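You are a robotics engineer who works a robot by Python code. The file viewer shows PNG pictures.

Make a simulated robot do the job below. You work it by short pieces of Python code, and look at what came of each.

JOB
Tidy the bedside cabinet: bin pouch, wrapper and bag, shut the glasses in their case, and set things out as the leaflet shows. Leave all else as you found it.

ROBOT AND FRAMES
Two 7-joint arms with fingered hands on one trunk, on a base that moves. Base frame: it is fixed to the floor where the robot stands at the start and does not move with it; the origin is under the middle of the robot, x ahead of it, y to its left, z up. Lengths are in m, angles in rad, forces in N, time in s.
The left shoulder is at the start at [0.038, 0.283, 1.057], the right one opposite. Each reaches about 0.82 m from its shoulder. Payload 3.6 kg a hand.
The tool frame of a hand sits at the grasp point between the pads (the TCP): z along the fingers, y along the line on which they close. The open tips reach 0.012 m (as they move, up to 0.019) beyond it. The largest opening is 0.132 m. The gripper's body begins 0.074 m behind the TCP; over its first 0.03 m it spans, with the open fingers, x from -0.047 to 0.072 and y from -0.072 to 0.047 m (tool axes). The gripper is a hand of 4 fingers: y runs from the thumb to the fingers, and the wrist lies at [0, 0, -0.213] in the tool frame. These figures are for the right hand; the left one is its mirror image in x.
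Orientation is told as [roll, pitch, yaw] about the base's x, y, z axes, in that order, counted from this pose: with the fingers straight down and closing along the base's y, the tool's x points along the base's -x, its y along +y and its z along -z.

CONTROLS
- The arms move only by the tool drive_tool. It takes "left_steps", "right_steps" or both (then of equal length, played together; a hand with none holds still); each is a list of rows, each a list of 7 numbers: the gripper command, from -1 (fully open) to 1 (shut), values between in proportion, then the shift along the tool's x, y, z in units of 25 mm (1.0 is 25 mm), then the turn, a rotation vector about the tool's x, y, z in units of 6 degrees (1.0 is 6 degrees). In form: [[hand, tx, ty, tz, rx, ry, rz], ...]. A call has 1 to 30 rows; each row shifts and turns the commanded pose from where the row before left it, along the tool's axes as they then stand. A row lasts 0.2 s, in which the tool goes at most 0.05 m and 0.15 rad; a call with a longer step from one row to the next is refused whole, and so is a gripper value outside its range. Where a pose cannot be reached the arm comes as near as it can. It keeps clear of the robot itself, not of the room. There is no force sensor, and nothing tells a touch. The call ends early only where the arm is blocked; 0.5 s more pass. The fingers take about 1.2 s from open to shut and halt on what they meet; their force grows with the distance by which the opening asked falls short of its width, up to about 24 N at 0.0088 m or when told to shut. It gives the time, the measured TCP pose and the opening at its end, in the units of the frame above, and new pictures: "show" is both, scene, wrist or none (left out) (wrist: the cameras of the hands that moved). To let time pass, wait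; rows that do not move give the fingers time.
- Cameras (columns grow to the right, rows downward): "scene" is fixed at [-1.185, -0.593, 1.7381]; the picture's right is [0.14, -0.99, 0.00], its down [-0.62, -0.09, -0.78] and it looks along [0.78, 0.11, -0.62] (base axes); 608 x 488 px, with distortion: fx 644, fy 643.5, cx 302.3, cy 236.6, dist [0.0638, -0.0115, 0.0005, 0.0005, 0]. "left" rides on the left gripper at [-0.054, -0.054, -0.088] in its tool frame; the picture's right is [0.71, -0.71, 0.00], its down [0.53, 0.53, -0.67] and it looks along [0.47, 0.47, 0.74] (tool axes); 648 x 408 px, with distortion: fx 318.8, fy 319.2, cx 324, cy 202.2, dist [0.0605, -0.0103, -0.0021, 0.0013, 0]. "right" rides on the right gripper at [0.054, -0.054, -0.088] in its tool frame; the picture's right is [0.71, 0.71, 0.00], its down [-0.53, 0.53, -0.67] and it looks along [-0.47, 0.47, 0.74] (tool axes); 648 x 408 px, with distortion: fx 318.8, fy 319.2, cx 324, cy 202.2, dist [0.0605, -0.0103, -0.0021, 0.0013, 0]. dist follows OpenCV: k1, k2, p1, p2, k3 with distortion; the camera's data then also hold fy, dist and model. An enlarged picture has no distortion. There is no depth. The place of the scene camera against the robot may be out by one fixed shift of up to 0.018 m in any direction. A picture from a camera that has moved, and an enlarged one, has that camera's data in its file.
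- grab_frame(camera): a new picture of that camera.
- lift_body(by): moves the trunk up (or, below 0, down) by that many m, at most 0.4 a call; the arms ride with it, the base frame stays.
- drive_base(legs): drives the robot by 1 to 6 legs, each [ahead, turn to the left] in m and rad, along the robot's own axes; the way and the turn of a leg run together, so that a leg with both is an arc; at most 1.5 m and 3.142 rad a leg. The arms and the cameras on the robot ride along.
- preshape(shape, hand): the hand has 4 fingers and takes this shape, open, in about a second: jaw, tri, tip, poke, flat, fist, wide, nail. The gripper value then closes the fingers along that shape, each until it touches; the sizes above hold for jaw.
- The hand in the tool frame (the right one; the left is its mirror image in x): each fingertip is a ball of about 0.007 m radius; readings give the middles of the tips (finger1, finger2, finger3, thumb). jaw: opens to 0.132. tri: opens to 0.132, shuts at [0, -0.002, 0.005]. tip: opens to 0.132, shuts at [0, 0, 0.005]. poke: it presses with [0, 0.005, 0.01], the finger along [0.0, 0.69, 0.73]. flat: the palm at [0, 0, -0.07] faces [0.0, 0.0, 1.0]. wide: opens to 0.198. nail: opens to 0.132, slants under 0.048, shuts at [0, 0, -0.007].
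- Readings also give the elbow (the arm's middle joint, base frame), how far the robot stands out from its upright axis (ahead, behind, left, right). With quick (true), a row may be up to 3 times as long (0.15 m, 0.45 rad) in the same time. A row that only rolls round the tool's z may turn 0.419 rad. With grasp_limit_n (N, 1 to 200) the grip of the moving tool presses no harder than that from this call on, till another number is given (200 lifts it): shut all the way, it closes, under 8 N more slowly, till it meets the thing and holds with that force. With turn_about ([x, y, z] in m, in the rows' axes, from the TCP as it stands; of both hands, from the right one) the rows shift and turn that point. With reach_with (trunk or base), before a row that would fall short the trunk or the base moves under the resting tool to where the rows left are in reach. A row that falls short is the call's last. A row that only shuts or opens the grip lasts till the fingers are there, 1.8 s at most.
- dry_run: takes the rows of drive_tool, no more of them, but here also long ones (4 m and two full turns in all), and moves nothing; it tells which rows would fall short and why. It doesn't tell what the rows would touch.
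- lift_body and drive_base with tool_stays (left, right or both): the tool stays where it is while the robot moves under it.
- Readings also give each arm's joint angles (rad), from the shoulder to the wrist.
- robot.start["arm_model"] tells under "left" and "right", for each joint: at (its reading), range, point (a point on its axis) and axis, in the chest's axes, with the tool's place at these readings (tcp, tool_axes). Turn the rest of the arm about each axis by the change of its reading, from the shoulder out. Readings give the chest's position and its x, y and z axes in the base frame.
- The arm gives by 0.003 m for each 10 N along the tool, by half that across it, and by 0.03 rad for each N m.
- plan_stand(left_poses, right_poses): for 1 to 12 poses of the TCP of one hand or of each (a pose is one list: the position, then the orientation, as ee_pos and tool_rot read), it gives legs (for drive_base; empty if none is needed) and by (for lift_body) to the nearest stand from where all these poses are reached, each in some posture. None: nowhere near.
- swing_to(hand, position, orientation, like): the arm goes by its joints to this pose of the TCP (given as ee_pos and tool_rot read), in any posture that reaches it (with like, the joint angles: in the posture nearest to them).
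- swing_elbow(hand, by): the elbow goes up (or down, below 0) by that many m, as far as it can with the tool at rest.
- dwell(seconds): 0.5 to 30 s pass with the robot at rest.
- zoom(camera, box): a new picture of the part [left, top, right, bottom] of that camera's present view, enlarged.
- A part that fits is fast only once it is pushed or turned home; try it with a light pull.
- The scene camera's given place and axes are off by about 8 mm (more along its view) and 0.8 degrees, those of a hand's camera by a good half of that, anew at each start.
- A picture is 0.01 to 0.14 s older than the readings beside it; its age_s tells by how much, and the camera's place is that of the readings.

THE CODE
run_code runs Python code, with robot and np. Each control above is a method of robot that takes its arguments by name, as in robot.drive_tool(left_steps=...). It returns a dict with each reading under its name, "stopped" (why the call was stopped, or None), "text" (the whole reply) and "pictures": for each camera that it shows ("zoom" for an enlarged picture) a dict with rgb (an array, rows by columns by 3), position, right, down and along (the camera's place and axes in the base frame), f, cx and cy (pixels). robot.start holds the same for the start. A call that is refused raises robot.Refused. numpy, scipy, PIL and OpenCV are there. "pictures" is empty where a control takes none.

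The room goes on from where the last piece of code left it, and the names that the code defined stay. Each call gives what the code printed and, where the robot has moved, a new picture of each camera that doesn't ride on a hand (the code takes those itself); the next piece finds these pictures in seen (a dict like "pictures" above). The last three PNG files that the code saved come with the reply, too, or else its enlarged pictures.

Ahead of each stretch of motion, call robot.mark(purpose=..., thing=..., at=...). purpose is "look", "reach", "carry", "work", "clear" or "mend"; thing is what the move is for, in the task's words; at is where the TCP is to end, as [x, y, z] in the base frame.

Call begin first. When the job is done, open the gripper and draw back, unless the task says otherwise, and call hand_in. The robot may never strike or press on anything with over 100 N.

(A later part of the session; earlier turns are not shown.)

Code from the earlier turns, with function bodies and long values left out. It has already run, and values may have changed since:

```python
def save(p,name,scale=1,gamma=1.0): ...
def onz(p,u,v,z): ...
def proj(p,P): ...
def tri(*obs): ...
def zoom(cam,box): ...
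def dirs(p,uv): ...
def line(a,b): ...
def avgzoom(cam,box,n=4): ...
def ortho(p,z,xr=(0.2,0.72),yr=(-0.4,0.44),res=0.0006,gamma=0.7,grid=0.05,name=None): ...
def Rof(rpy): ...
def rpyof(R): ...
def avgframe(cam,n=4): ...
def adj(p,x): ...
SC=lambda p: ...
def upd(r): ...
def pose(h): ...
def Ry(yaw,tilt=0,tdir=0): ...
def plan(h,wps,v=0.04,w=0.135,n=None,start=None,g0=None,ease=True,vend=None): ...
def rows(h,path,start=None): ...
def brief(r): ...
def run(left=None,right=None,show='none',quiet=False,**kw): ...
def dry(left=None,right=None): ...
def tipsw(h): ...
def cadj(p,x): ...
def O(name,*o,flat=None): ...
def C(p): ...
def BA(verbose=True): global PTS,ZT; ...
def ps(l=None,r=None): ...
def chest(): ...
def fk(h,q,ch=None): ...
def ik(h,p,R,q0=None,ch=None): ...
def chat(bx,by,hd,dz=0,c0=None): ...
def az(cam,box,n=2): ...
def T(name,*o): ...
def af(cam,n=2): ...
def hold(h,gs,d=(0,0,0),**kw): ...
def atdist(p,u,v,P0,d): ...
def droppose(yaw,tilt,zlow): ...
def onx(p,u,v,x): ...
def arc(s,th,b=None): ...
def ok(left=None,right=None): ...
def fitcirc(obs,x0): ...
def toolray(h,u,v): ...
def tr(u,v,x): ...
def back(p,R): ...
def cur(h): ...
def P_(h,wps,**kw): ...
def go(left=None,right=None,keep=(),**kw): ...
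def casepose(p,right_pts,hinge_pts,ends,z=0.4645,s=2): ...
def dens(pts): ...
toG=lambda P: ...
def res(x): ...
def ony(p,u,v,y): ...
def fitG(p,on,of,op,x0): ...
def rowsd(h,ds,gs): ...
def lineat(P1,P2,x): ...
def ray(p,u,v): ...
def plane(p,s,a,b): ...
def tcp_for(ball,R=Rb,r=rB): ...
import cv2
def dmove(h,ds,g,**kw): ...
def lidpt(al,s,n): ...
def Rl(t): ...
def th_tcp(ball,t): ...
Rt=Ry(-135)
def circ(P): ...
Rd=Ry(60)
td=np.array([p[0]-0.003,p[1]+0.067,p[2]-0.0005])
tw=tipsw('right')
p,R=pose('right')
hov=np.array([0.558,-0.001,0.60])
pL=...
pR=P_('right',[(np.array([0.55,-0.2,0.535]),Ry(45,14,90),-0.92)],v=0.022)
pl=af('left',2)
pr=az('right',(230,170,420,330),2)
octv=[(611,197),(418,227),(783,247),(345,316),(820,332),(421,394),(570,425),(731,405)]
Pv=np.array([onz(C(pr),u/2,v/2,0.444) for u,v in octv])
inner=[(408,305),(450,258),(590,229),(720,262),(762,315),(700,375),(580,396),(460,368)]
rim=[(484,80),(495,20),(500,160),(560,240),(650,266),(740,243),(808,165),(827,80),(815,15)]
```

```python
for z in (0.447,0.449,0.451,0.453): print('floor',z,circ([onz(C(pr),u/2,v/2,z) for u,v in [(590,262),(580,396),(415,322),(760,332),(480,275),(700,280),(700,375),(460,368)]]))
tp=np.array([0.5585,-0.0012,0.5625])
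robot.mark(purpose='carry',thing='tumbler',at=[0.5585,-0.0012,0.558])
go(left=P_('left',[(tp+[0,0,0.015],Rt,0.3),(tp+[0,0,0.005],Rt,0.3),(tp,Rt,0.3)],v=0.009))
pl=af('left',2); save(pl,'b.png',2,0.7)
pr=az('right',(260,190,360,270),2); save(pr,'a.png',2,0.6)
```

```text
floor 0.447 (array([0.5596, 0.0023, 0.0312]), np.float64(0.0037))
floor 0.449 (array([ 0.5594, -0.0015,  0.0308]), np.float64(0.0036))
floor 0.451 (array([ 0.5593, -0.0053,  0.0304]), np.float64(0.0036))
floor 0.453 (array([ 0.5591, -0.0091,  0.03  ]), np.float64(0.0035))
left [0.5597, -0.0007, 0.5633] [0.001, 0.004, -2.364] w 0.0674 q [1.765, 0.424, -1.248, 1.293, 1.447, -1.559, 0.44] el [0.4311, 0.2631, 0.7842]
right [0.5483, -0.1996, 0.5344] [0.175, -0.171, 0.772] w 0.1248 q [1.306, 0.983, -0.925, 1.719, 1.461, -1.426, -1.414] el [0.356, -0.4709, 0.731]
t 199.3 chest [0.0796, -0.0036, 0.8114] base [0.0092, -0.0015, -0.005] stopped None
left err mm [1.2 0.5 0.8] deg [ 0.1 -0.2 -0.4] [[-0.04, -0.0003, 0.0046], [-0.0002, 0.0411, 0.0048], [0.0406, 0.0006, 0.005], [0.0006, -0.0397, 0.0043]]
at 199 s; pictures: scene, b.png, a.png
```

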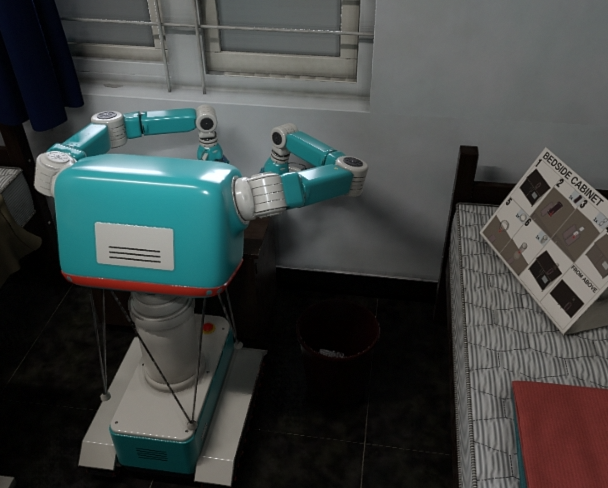

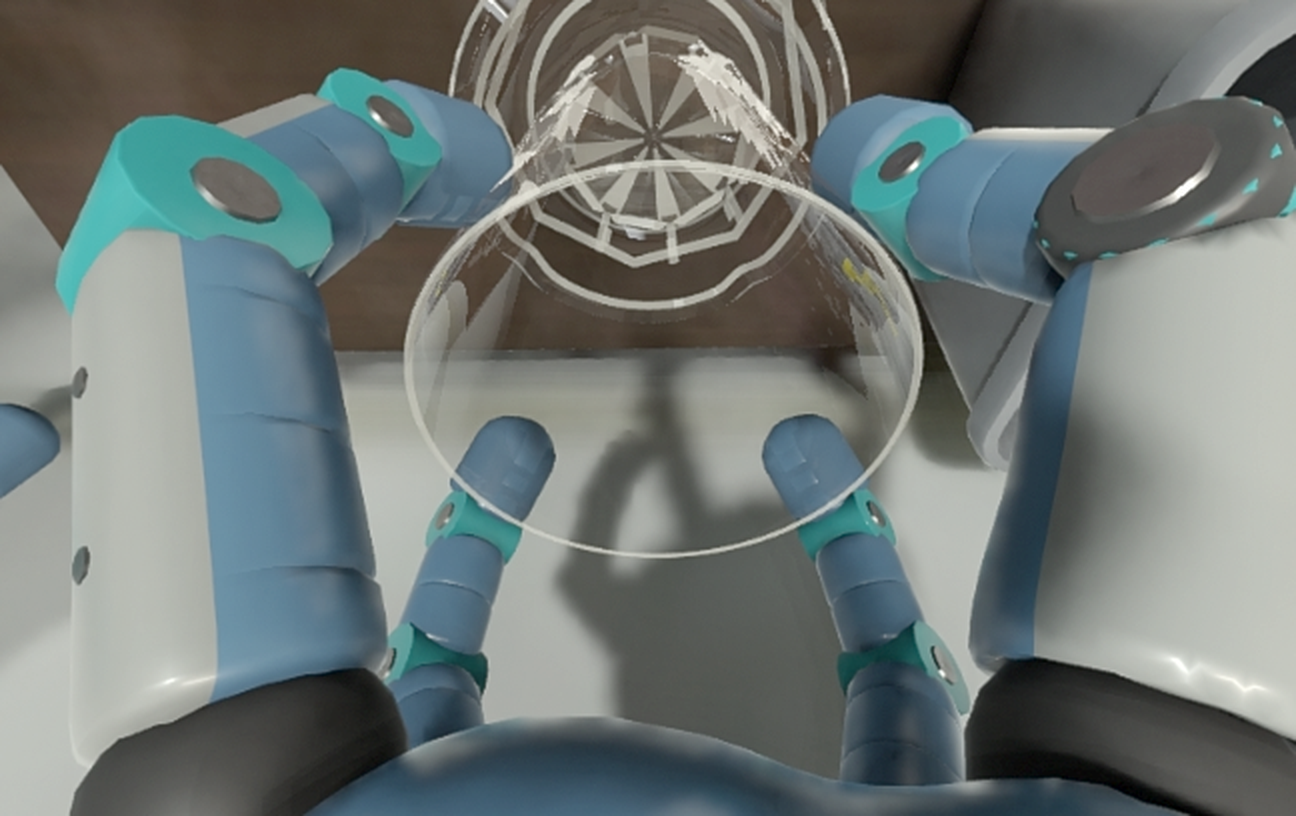

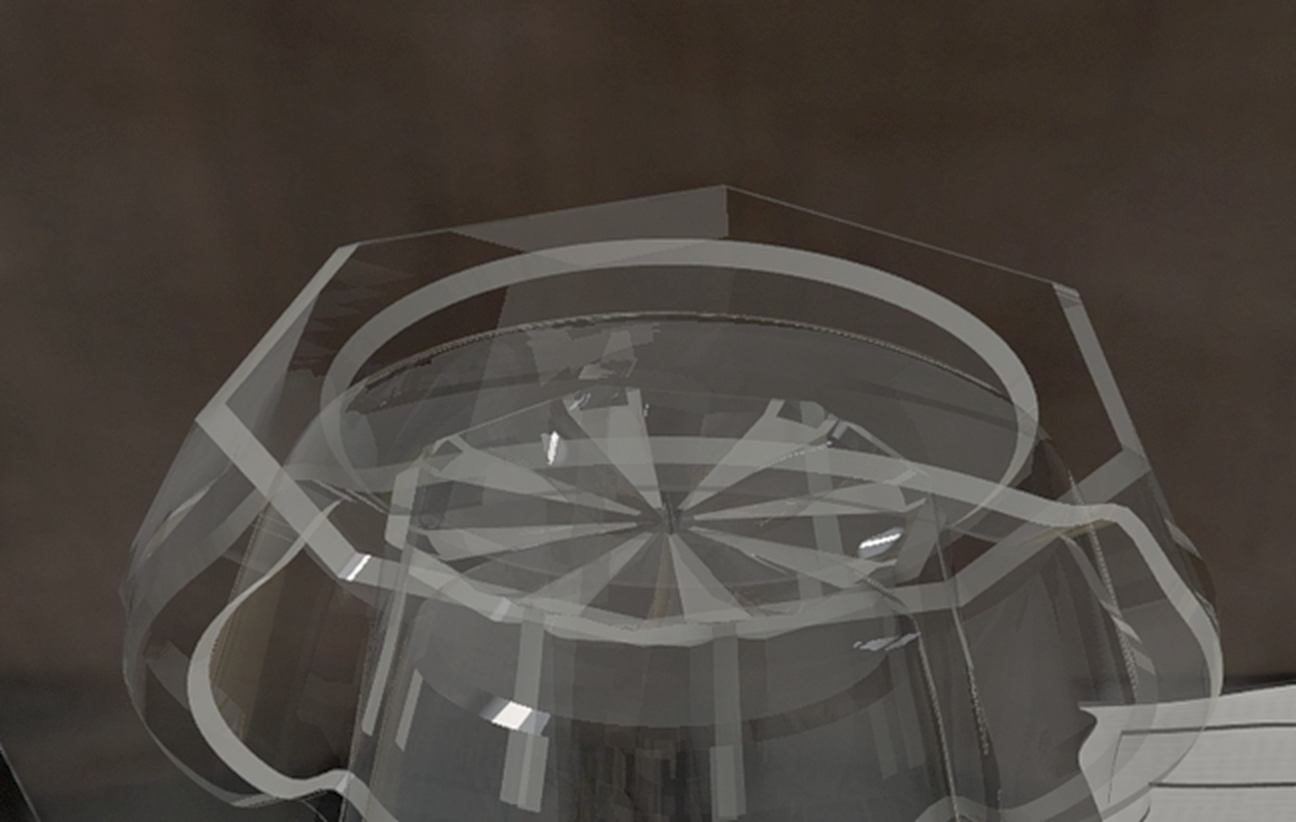

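```python
def shift(a,b,box):
    A=a['rgb'].astype(np.float32).mean(2); B=b['rgb'].astype(np.float32).mean(2)
    l,t,r_,bt=box; tpl=A[t:bt,l:r_]; m=cv2.matchTemplate(B,tpl,cv2.TM_CCOEFF_NORMED); y,x=np.unravel_index(m.argmax(),m.shape); return x-l,y-t,round(float(m.max()),2)
pr0=pr; pl0=pl
r=dmove('left',[(-0.0007,-0.0003,-0.0012),(0,0,-0.0012),(0,0,-0.0011)],0.3)
pr=az('right',(260,190,360,270),2); save(pr,'a.png',2,0.6); pl=af('left',2)
print('foot',shift(pr0,pr,(290,245,390,300)),'dish',shift(pr0,pr,(150,80,560,150)),'in hand',shift(pl0,pl,(300,45,355,78)))
```

```text
left [0.5582, -0.001, 0.5614] [[-0.04, -0.0003, 0.0046], [-0.0002, 0.0411, 0.0048], [0.0406, 0.0006, 0.005], [0.0006, -0.0397, 0.0043]] None []
foot (np.int64(7), np.int64(-8), 0.95) dish (np.int64(0), np.int64(0), 1.0) in hand (np.int64(1), np.int64(-1), 0.92)
at 200 s; pictures: scene, a.png
```

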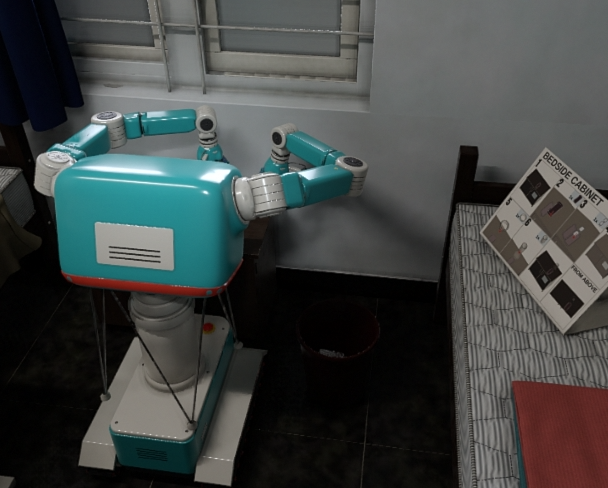

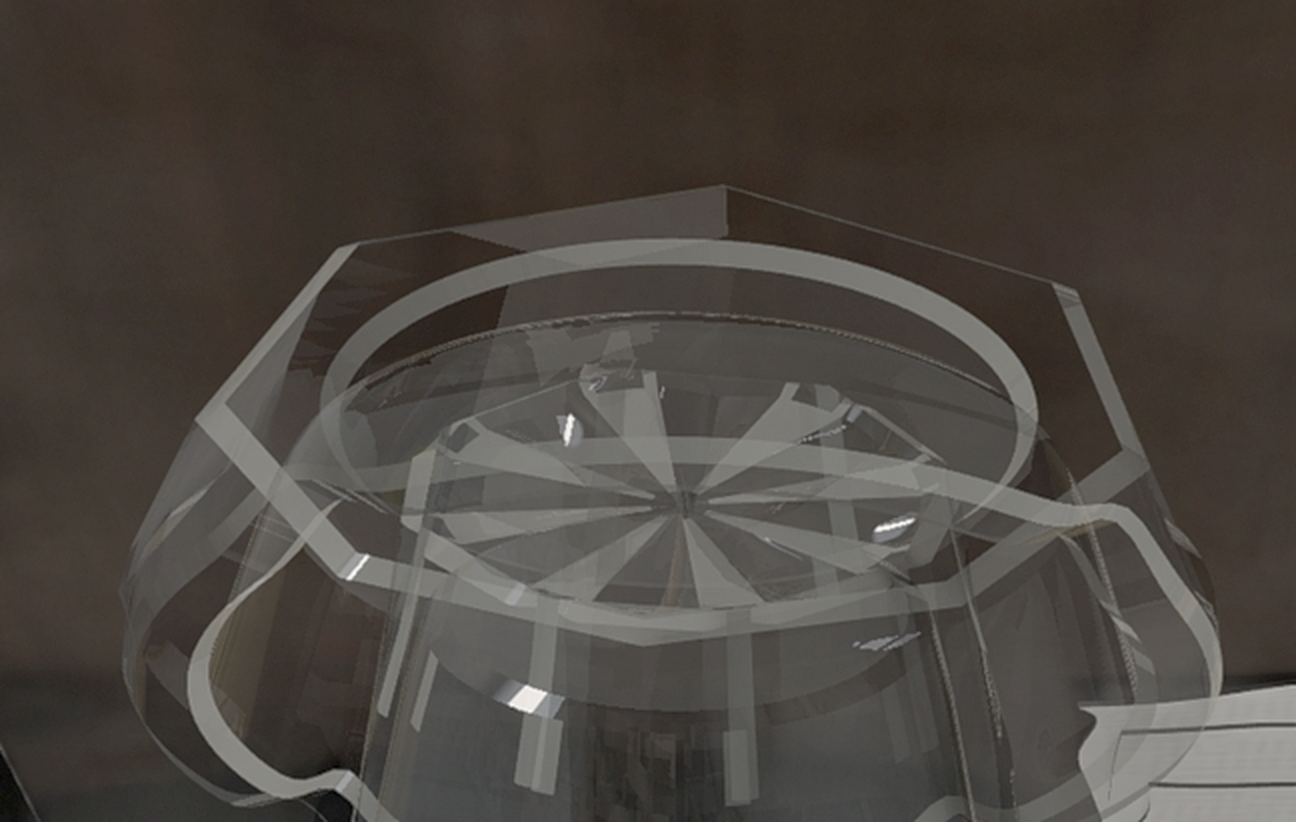

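```python
pr0=pr; pl0=pl
r=dmove('left',[(0,0,-0.0008),(0,0,-0.0007)],0.3)
pr=az('right',(260,190,360,270),2); pl=af('left',2)
print('foot',shift(pr0,pr,(295,235,395,292)),'dish',shift(pr0,pr,(150,80,560,150)),'in hand',shift(pl0,pl,(300,45,355,78)))
```

```text
left [0.5586, -0.0013, 0.5609] [[-0.04, -0.0003, 0.0046], [-0.0002, 0.0411, 0.0048], [0.0406, 0.0006, 0.005], [0.0006, -0.0397, 0.0043]] None []
foot (np.int64(0), np.int64(-2), 0.97) dish (np.int64(-1), np.int64(0), 0.98) in hand (np.int64(0), np.int64(-1), 0.94)
at 201 s; pictures: scene, 624_zoom.png, 625_zoom.png
```

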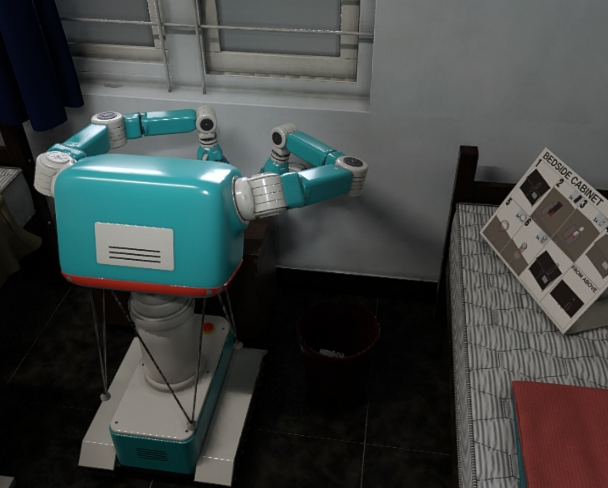

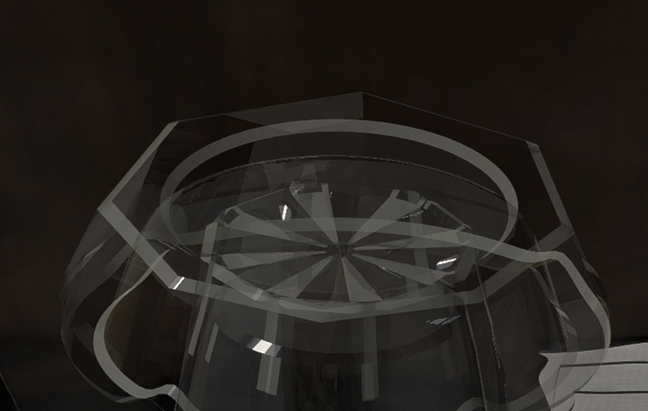

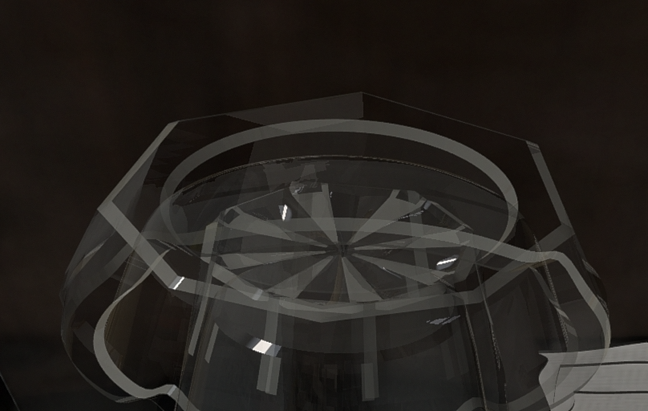

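```python
robot.mark(purpose='clear',thing='tumbler',at=[0.40,0.03,0.70])
r=hold('left',[-0.2,-0.5,-0.65])
p,R=pose('left')
go(left=P_('left',[(p+[0,0,0.035],Rt,-0.65),(p+[-0.012,0.002,0.07],Rt,-0.65),(np.array([0.40,0.03,0.70]),Rt,-0.8)],v=0.025))
pl=af('left',3); save(pl,'b.png',2,0.7)
pr=az('right',(230,170,420,330),2); save(pr,'a.png',2,0.6)
ortho(C(pl),0.444,xr=(0.28,0.70),yr=(-0.24,0.30),res=0.0005,grid=0.05,name='c.png')
```

```text
left [0.56, -0.0007, 0.5595] [0.001, 0.004, -2.365] w 0.1073 q [1.756, 0.422, -1.251, 1.292, 1.442, -1.552, 0.44] el [0.4356, 0.262, 0.7868]
right [0.5482, -0.1996, 0.5344] [0.175, -0.171, 0.772] w 0.1248 q [1.306, 0.983, -0.925, 1.717, 1.461, -1.426, -1.414] el [0.356, -0.4709, 0.731]
t 203.7 chest [0.0795, -0.0036, 0.8114] base [0.0092, -0.0015, -0.005] stopped None
[[-0.0615, 0.0001, 0.0052], [0.0008, 0.06, 0.005], [0.0615, 0.0003, 0.0045], [-0.0001, -0.061, 0.0054]]
left [0.3973, 0.0292, 0.6989] [0.001, -0.005, -2.354] w 0.1179 q [1.932, 0.646, -1.084, 1.995, 1.758, -1.728, 1.014] el [0.4336, 0.3125, 0.8618]
right [0.5482, -0.1995, 0.5342] [0.175, -0.171, 0.772] w 0.1248 q [1.307, 0.983, -0.925, 1.719, 1.463, -1.428, -1.414] el [0.3567, -0.4698, 0.7363]
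t 206.5 chest [0.0796, -0.0036, 0.8109] base [0.0092, -0.0015, -0.005] stopped None
left err mm [-2.7 -0.8 -1.1] deg [-0.2  0.2  0.1] [[-0.0664, -0.0002, 0.0049], [-0.0003, 0.0667, 0.0049], [0.0656, 0.0003, 0.0053], [0.0, -0.0659, 0.0048]]
at 207 s; pictures: scene, b.png, a.png, c.png
```

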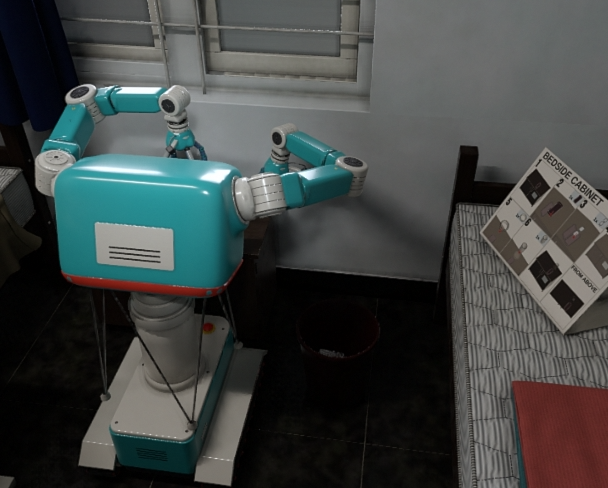

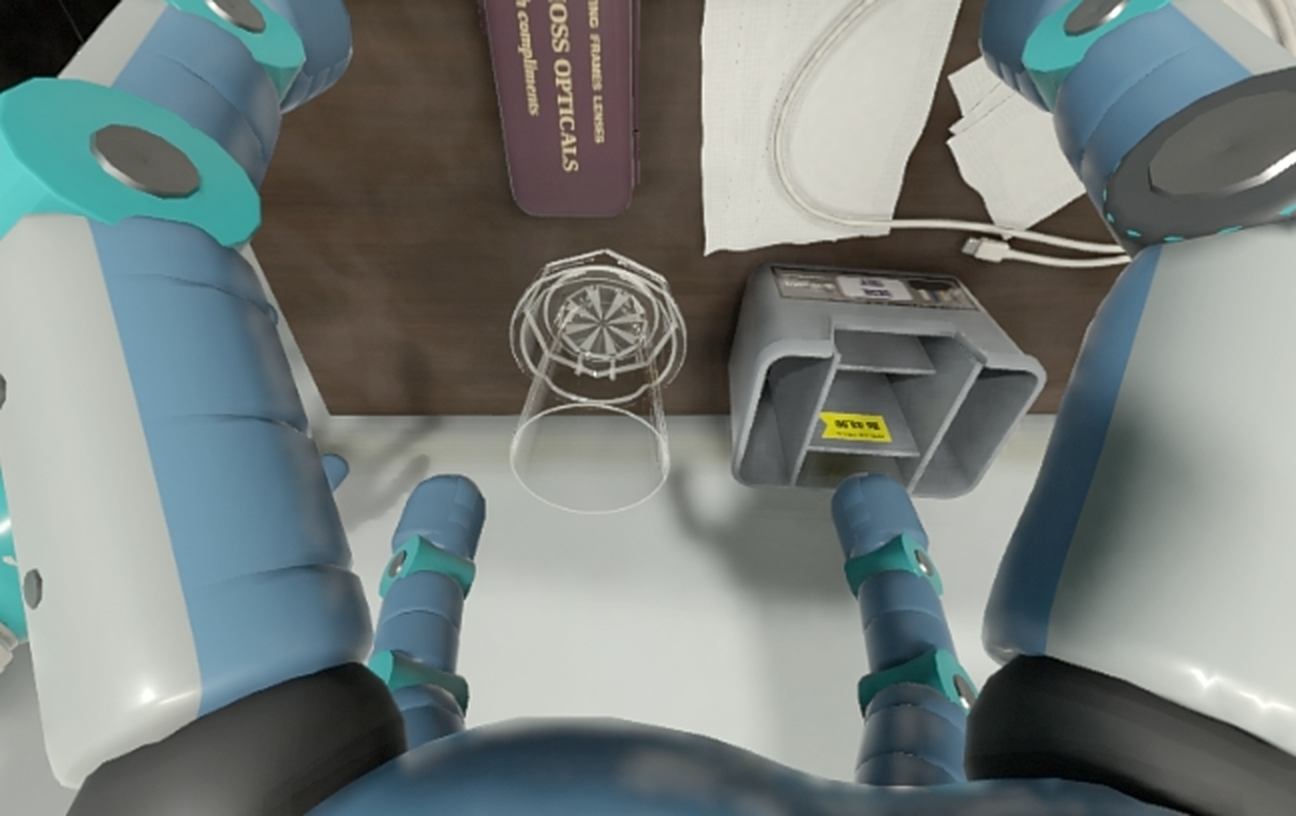

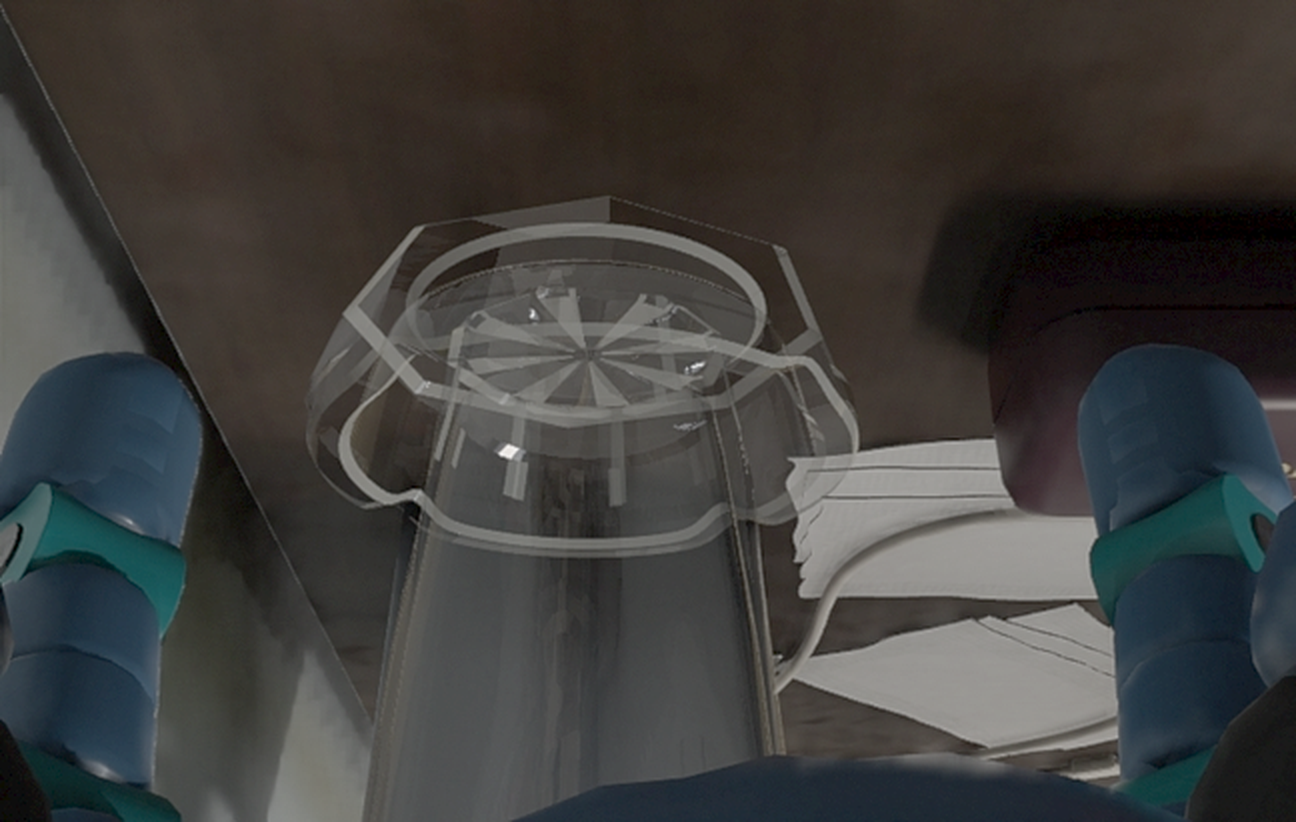

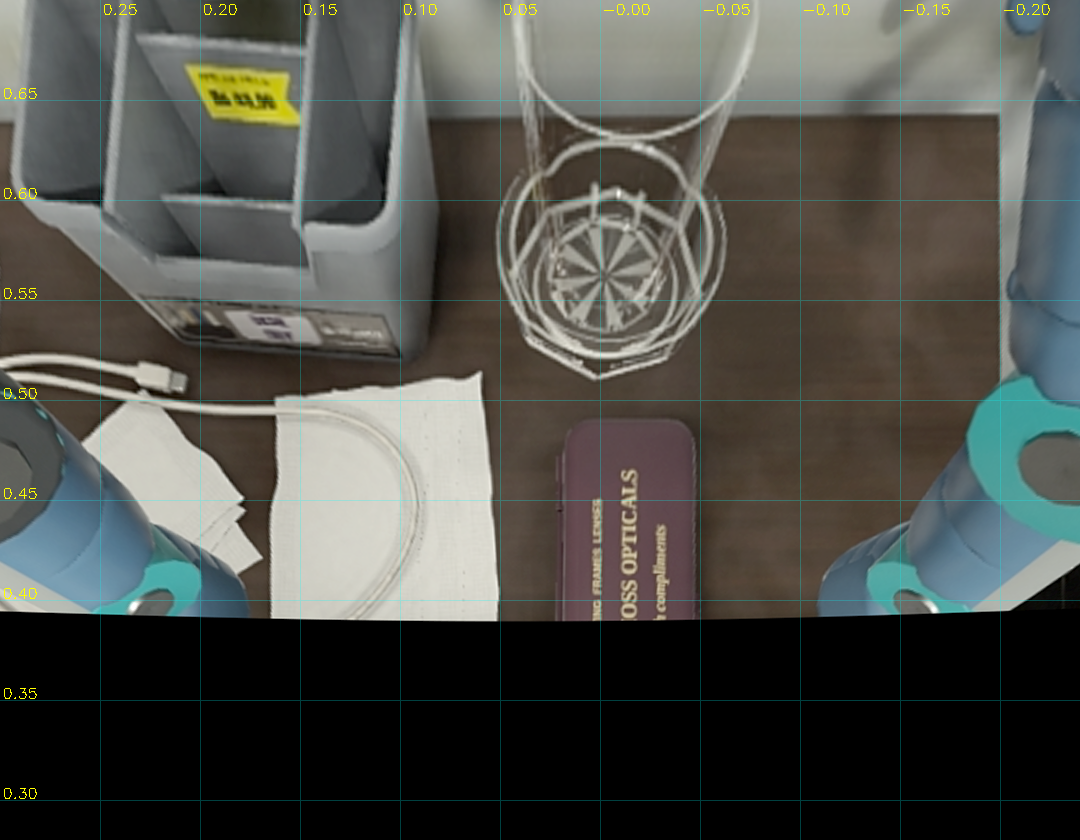

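```python
pz=az('scene',(478,140,608,340),4); save(pz,'a.png',2,0.8)
pz2=az('scene',(520,245,608,335),4); save(pz2,'b.png',2,0.55)
pb=az('scene',(285,290,395,400),4); save(pb,'c.png',1.5,0.5)
print('case',[np.round(onz(C(pl),u/2,v/2,0.4815),4).tolist()[:2] for u,v in [(487,10),(511,190),(634,10),(631,190),(572,217)]])
print('tumbler rim',circ([onz(C(pl),u/2,v/2,0.570) for u,v in [(511,460),(540,417),(595,404),(650,421),(669,460),(645,497),(590,513),(530,494)]]))
print('dish rim',circ([onz(C(pl),u/2,v/2,0.472) for u,v in [(511,335),(525,288),(687,335),(672,287),(660,384),(535,380)]]))
```

```text
case [[0.3872, -0.0377], [0.46, -0.0389], [0.3866, 0.021], [0.4595, 0.0188], [0.4734, -0.0107]]
tumbler rim (array([ 0.5565, -0.0003,  0.0383]), np.float64(0.0018))
dish rim (array([ 0.5527, -0.0014,  0.0526]), np.float64(0.0015))
at 207 s; pictures: a.png, b.png, c.png
```

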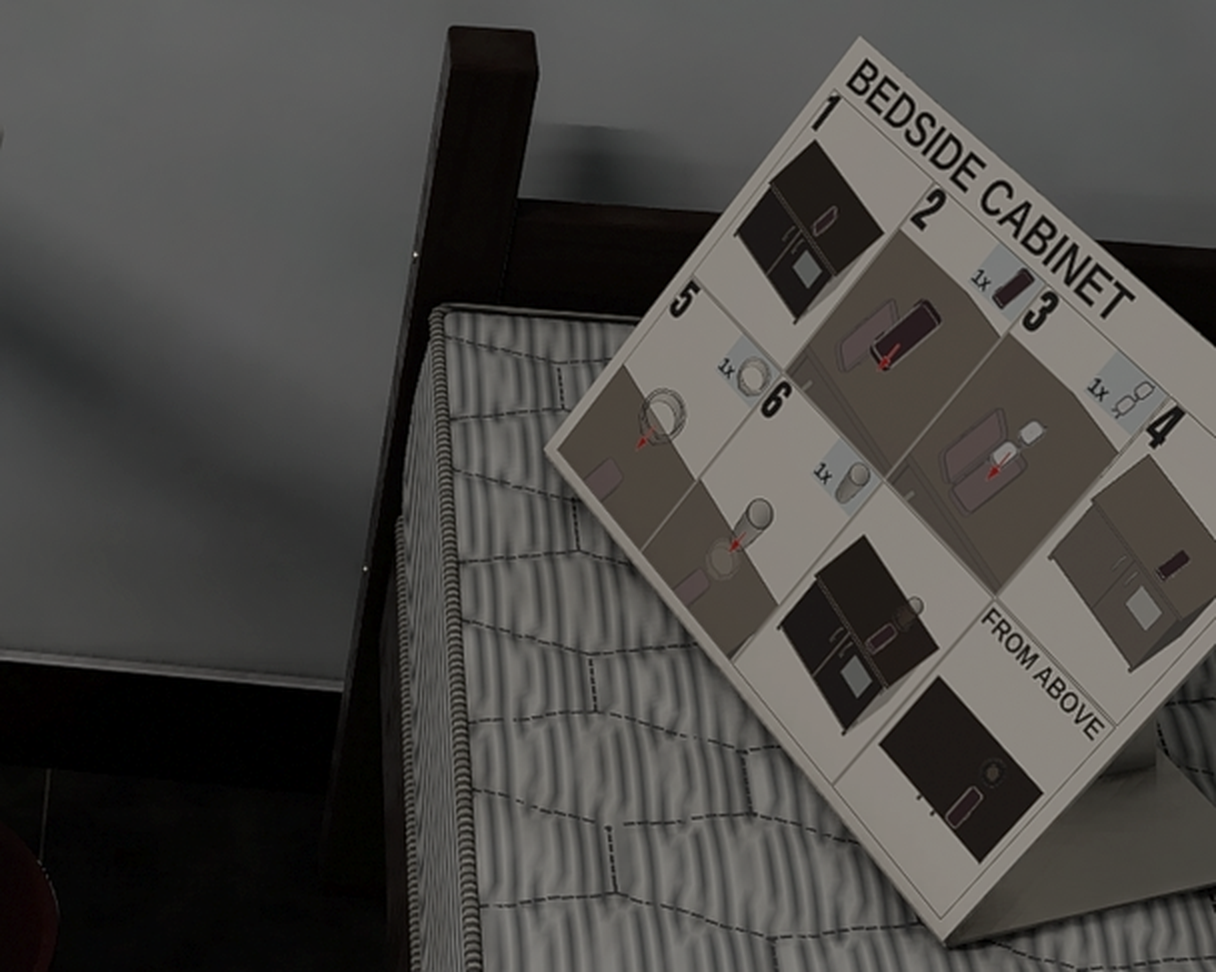

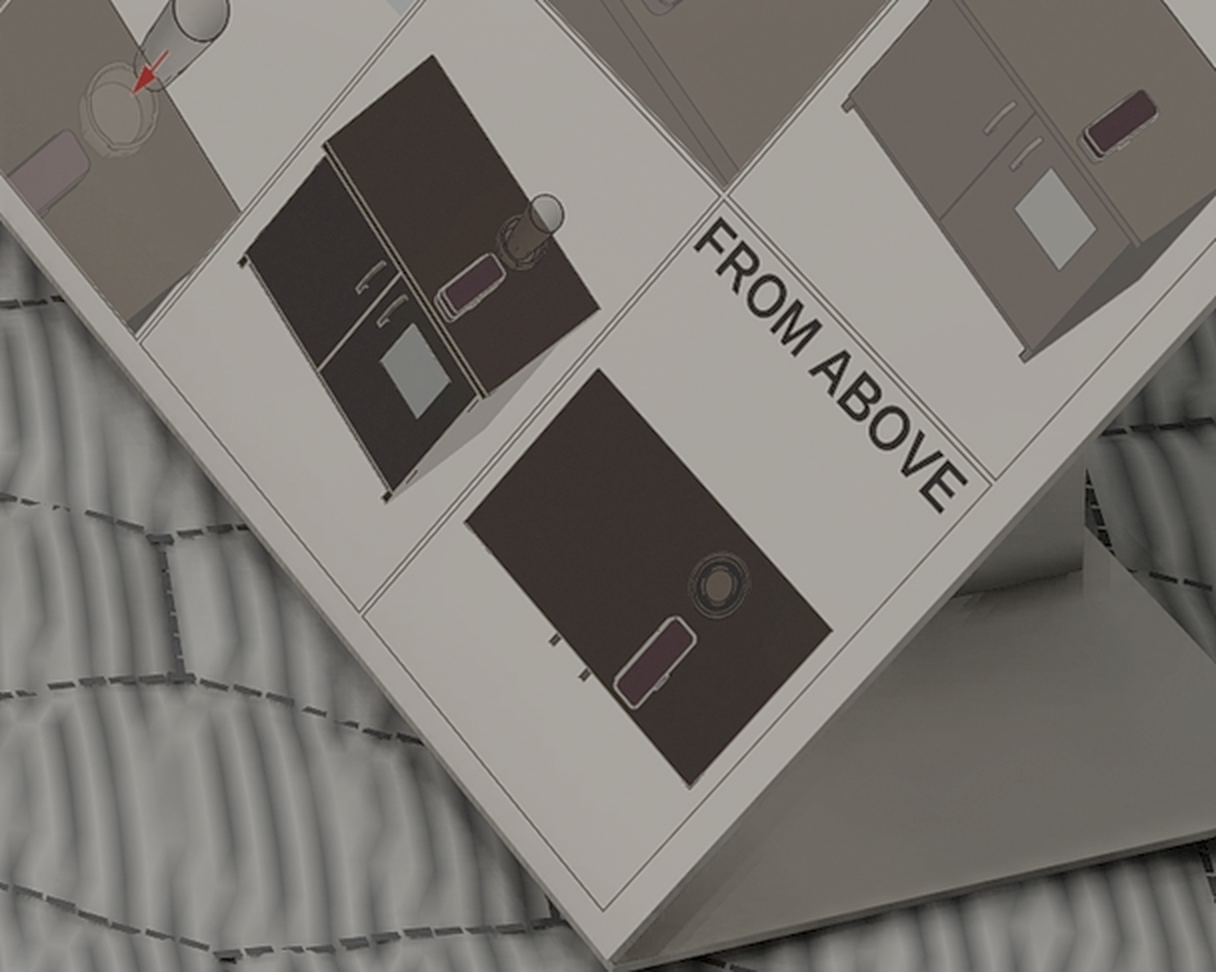

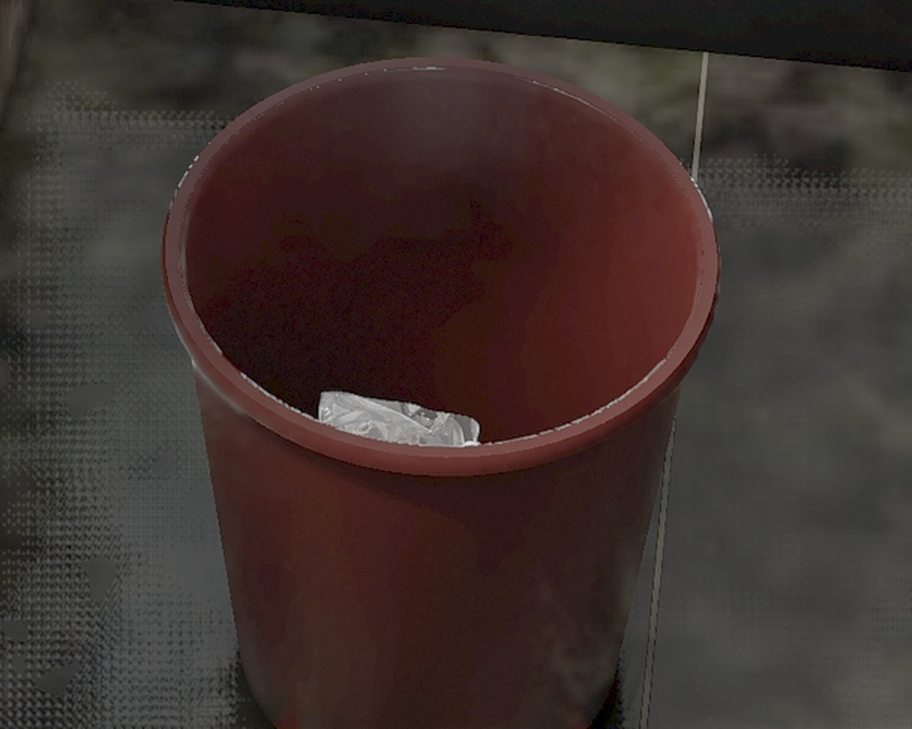

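```python
robot.mark(purpose='clear',thing='bedside cabinet',at=[0.43,-0.25,0.65])
go(right=P_('right',[(np.array([0.43,-0.25,0.65]),Ry(42,8,90),-1.0)],v=0.028))
pr=af('right',3); save(pr,'a.png',2,0.65)
pz=az('right',(250,120,430,260),3); save(pz,'b.png',2,0.55)
```

```text
left [0.3974, 0.0291, 0.699] [-0.001, -0.005, -2.354] w 0.1179 q [1.934, 0.646, -1.082, 1.991, 1.759, -1.728, 1.011] el [0.4331, 0.3118, 0.8646]
right [0.4311, -0.2518, 0.6494] [0.103, -0.099, 0.722] w 0.1296 q [1.36, 1.354, -0.757, 2.243, 1.724, -1.592, -1.086] el [0.3012, -0.5354, 0.8149]
t 208.5 chest [0.0795, -0.0034, 0.8107] base [0.0092, -0.0015, -0.005] stopped None
right err mm [ 1.1 -1.8 -0.6] deg [ 0.2 -0.3 -0.4] [[0.0728, 0.0004, 0.0044], [-0.0004, 0.073, 0.0046], [-0.0713, 0.0, 0.0053], [0.0007, -0.0732, 0.006]]
at 209 s; pictures: scene, a.png, b.png
```

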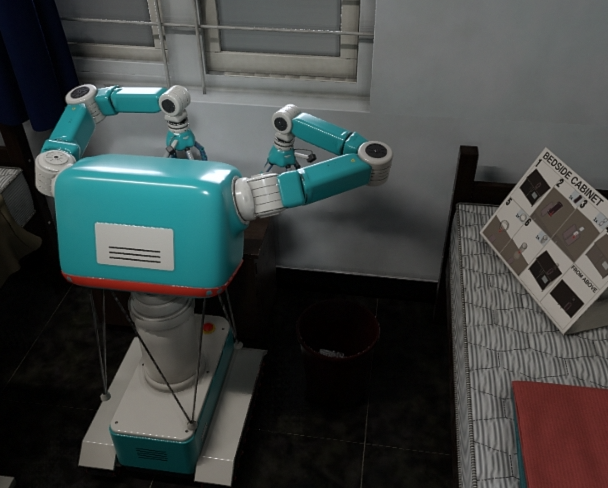

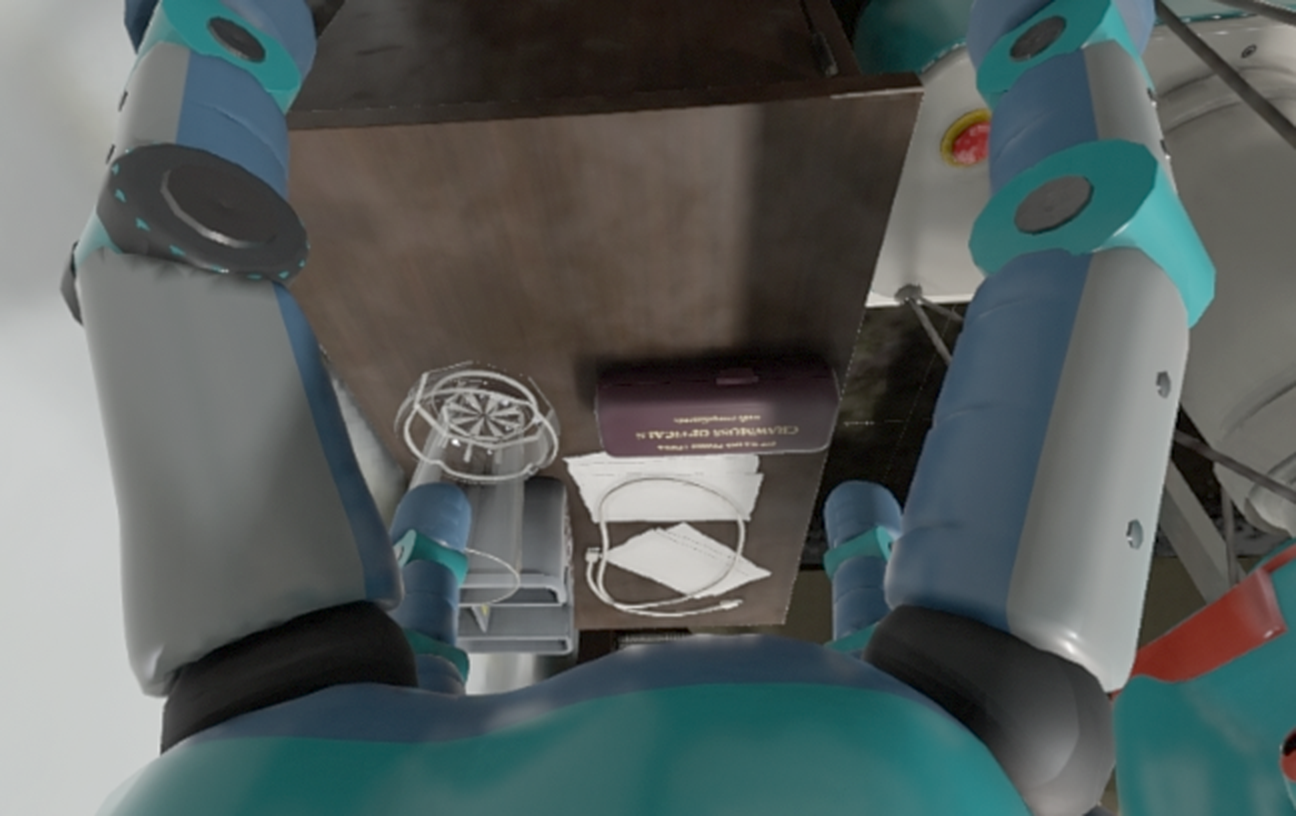

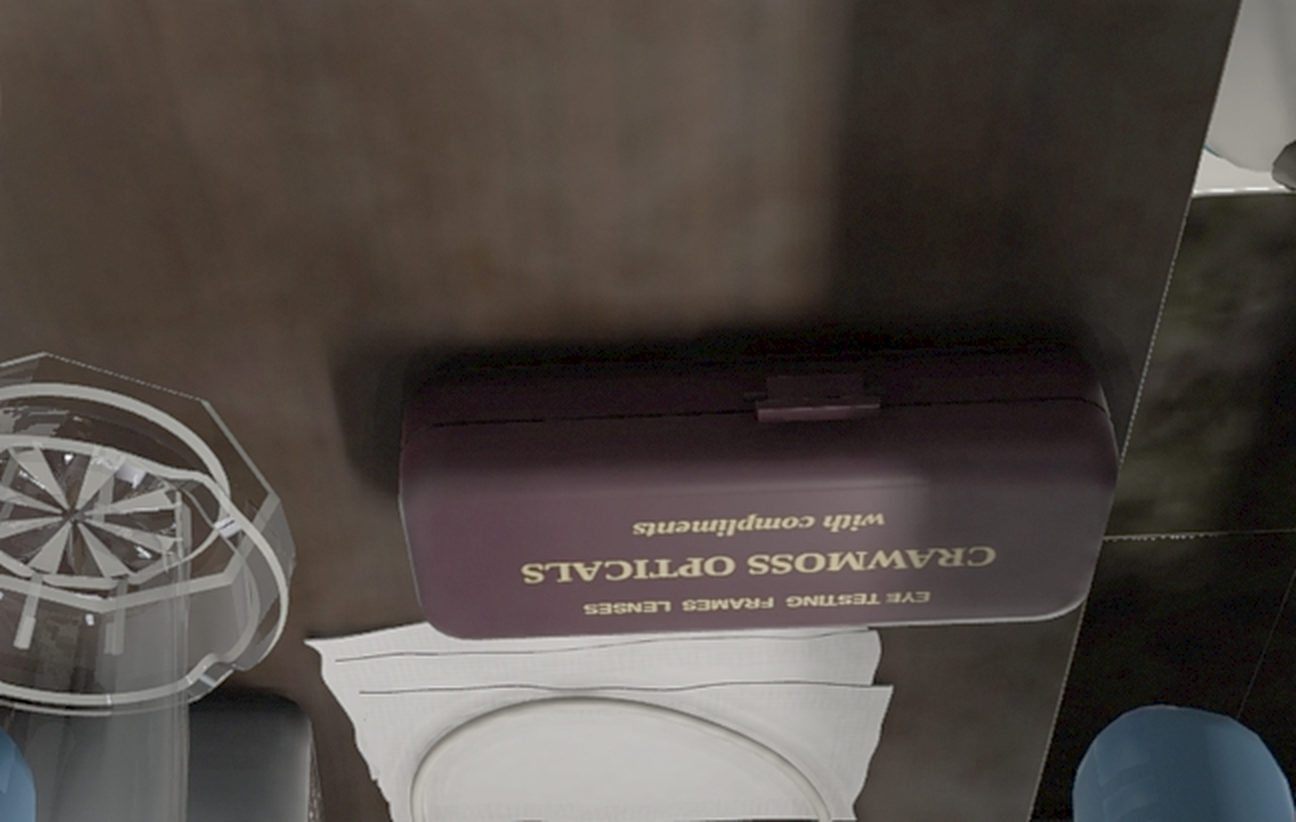

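Request:
hand_in()

```text
Handed in.
```

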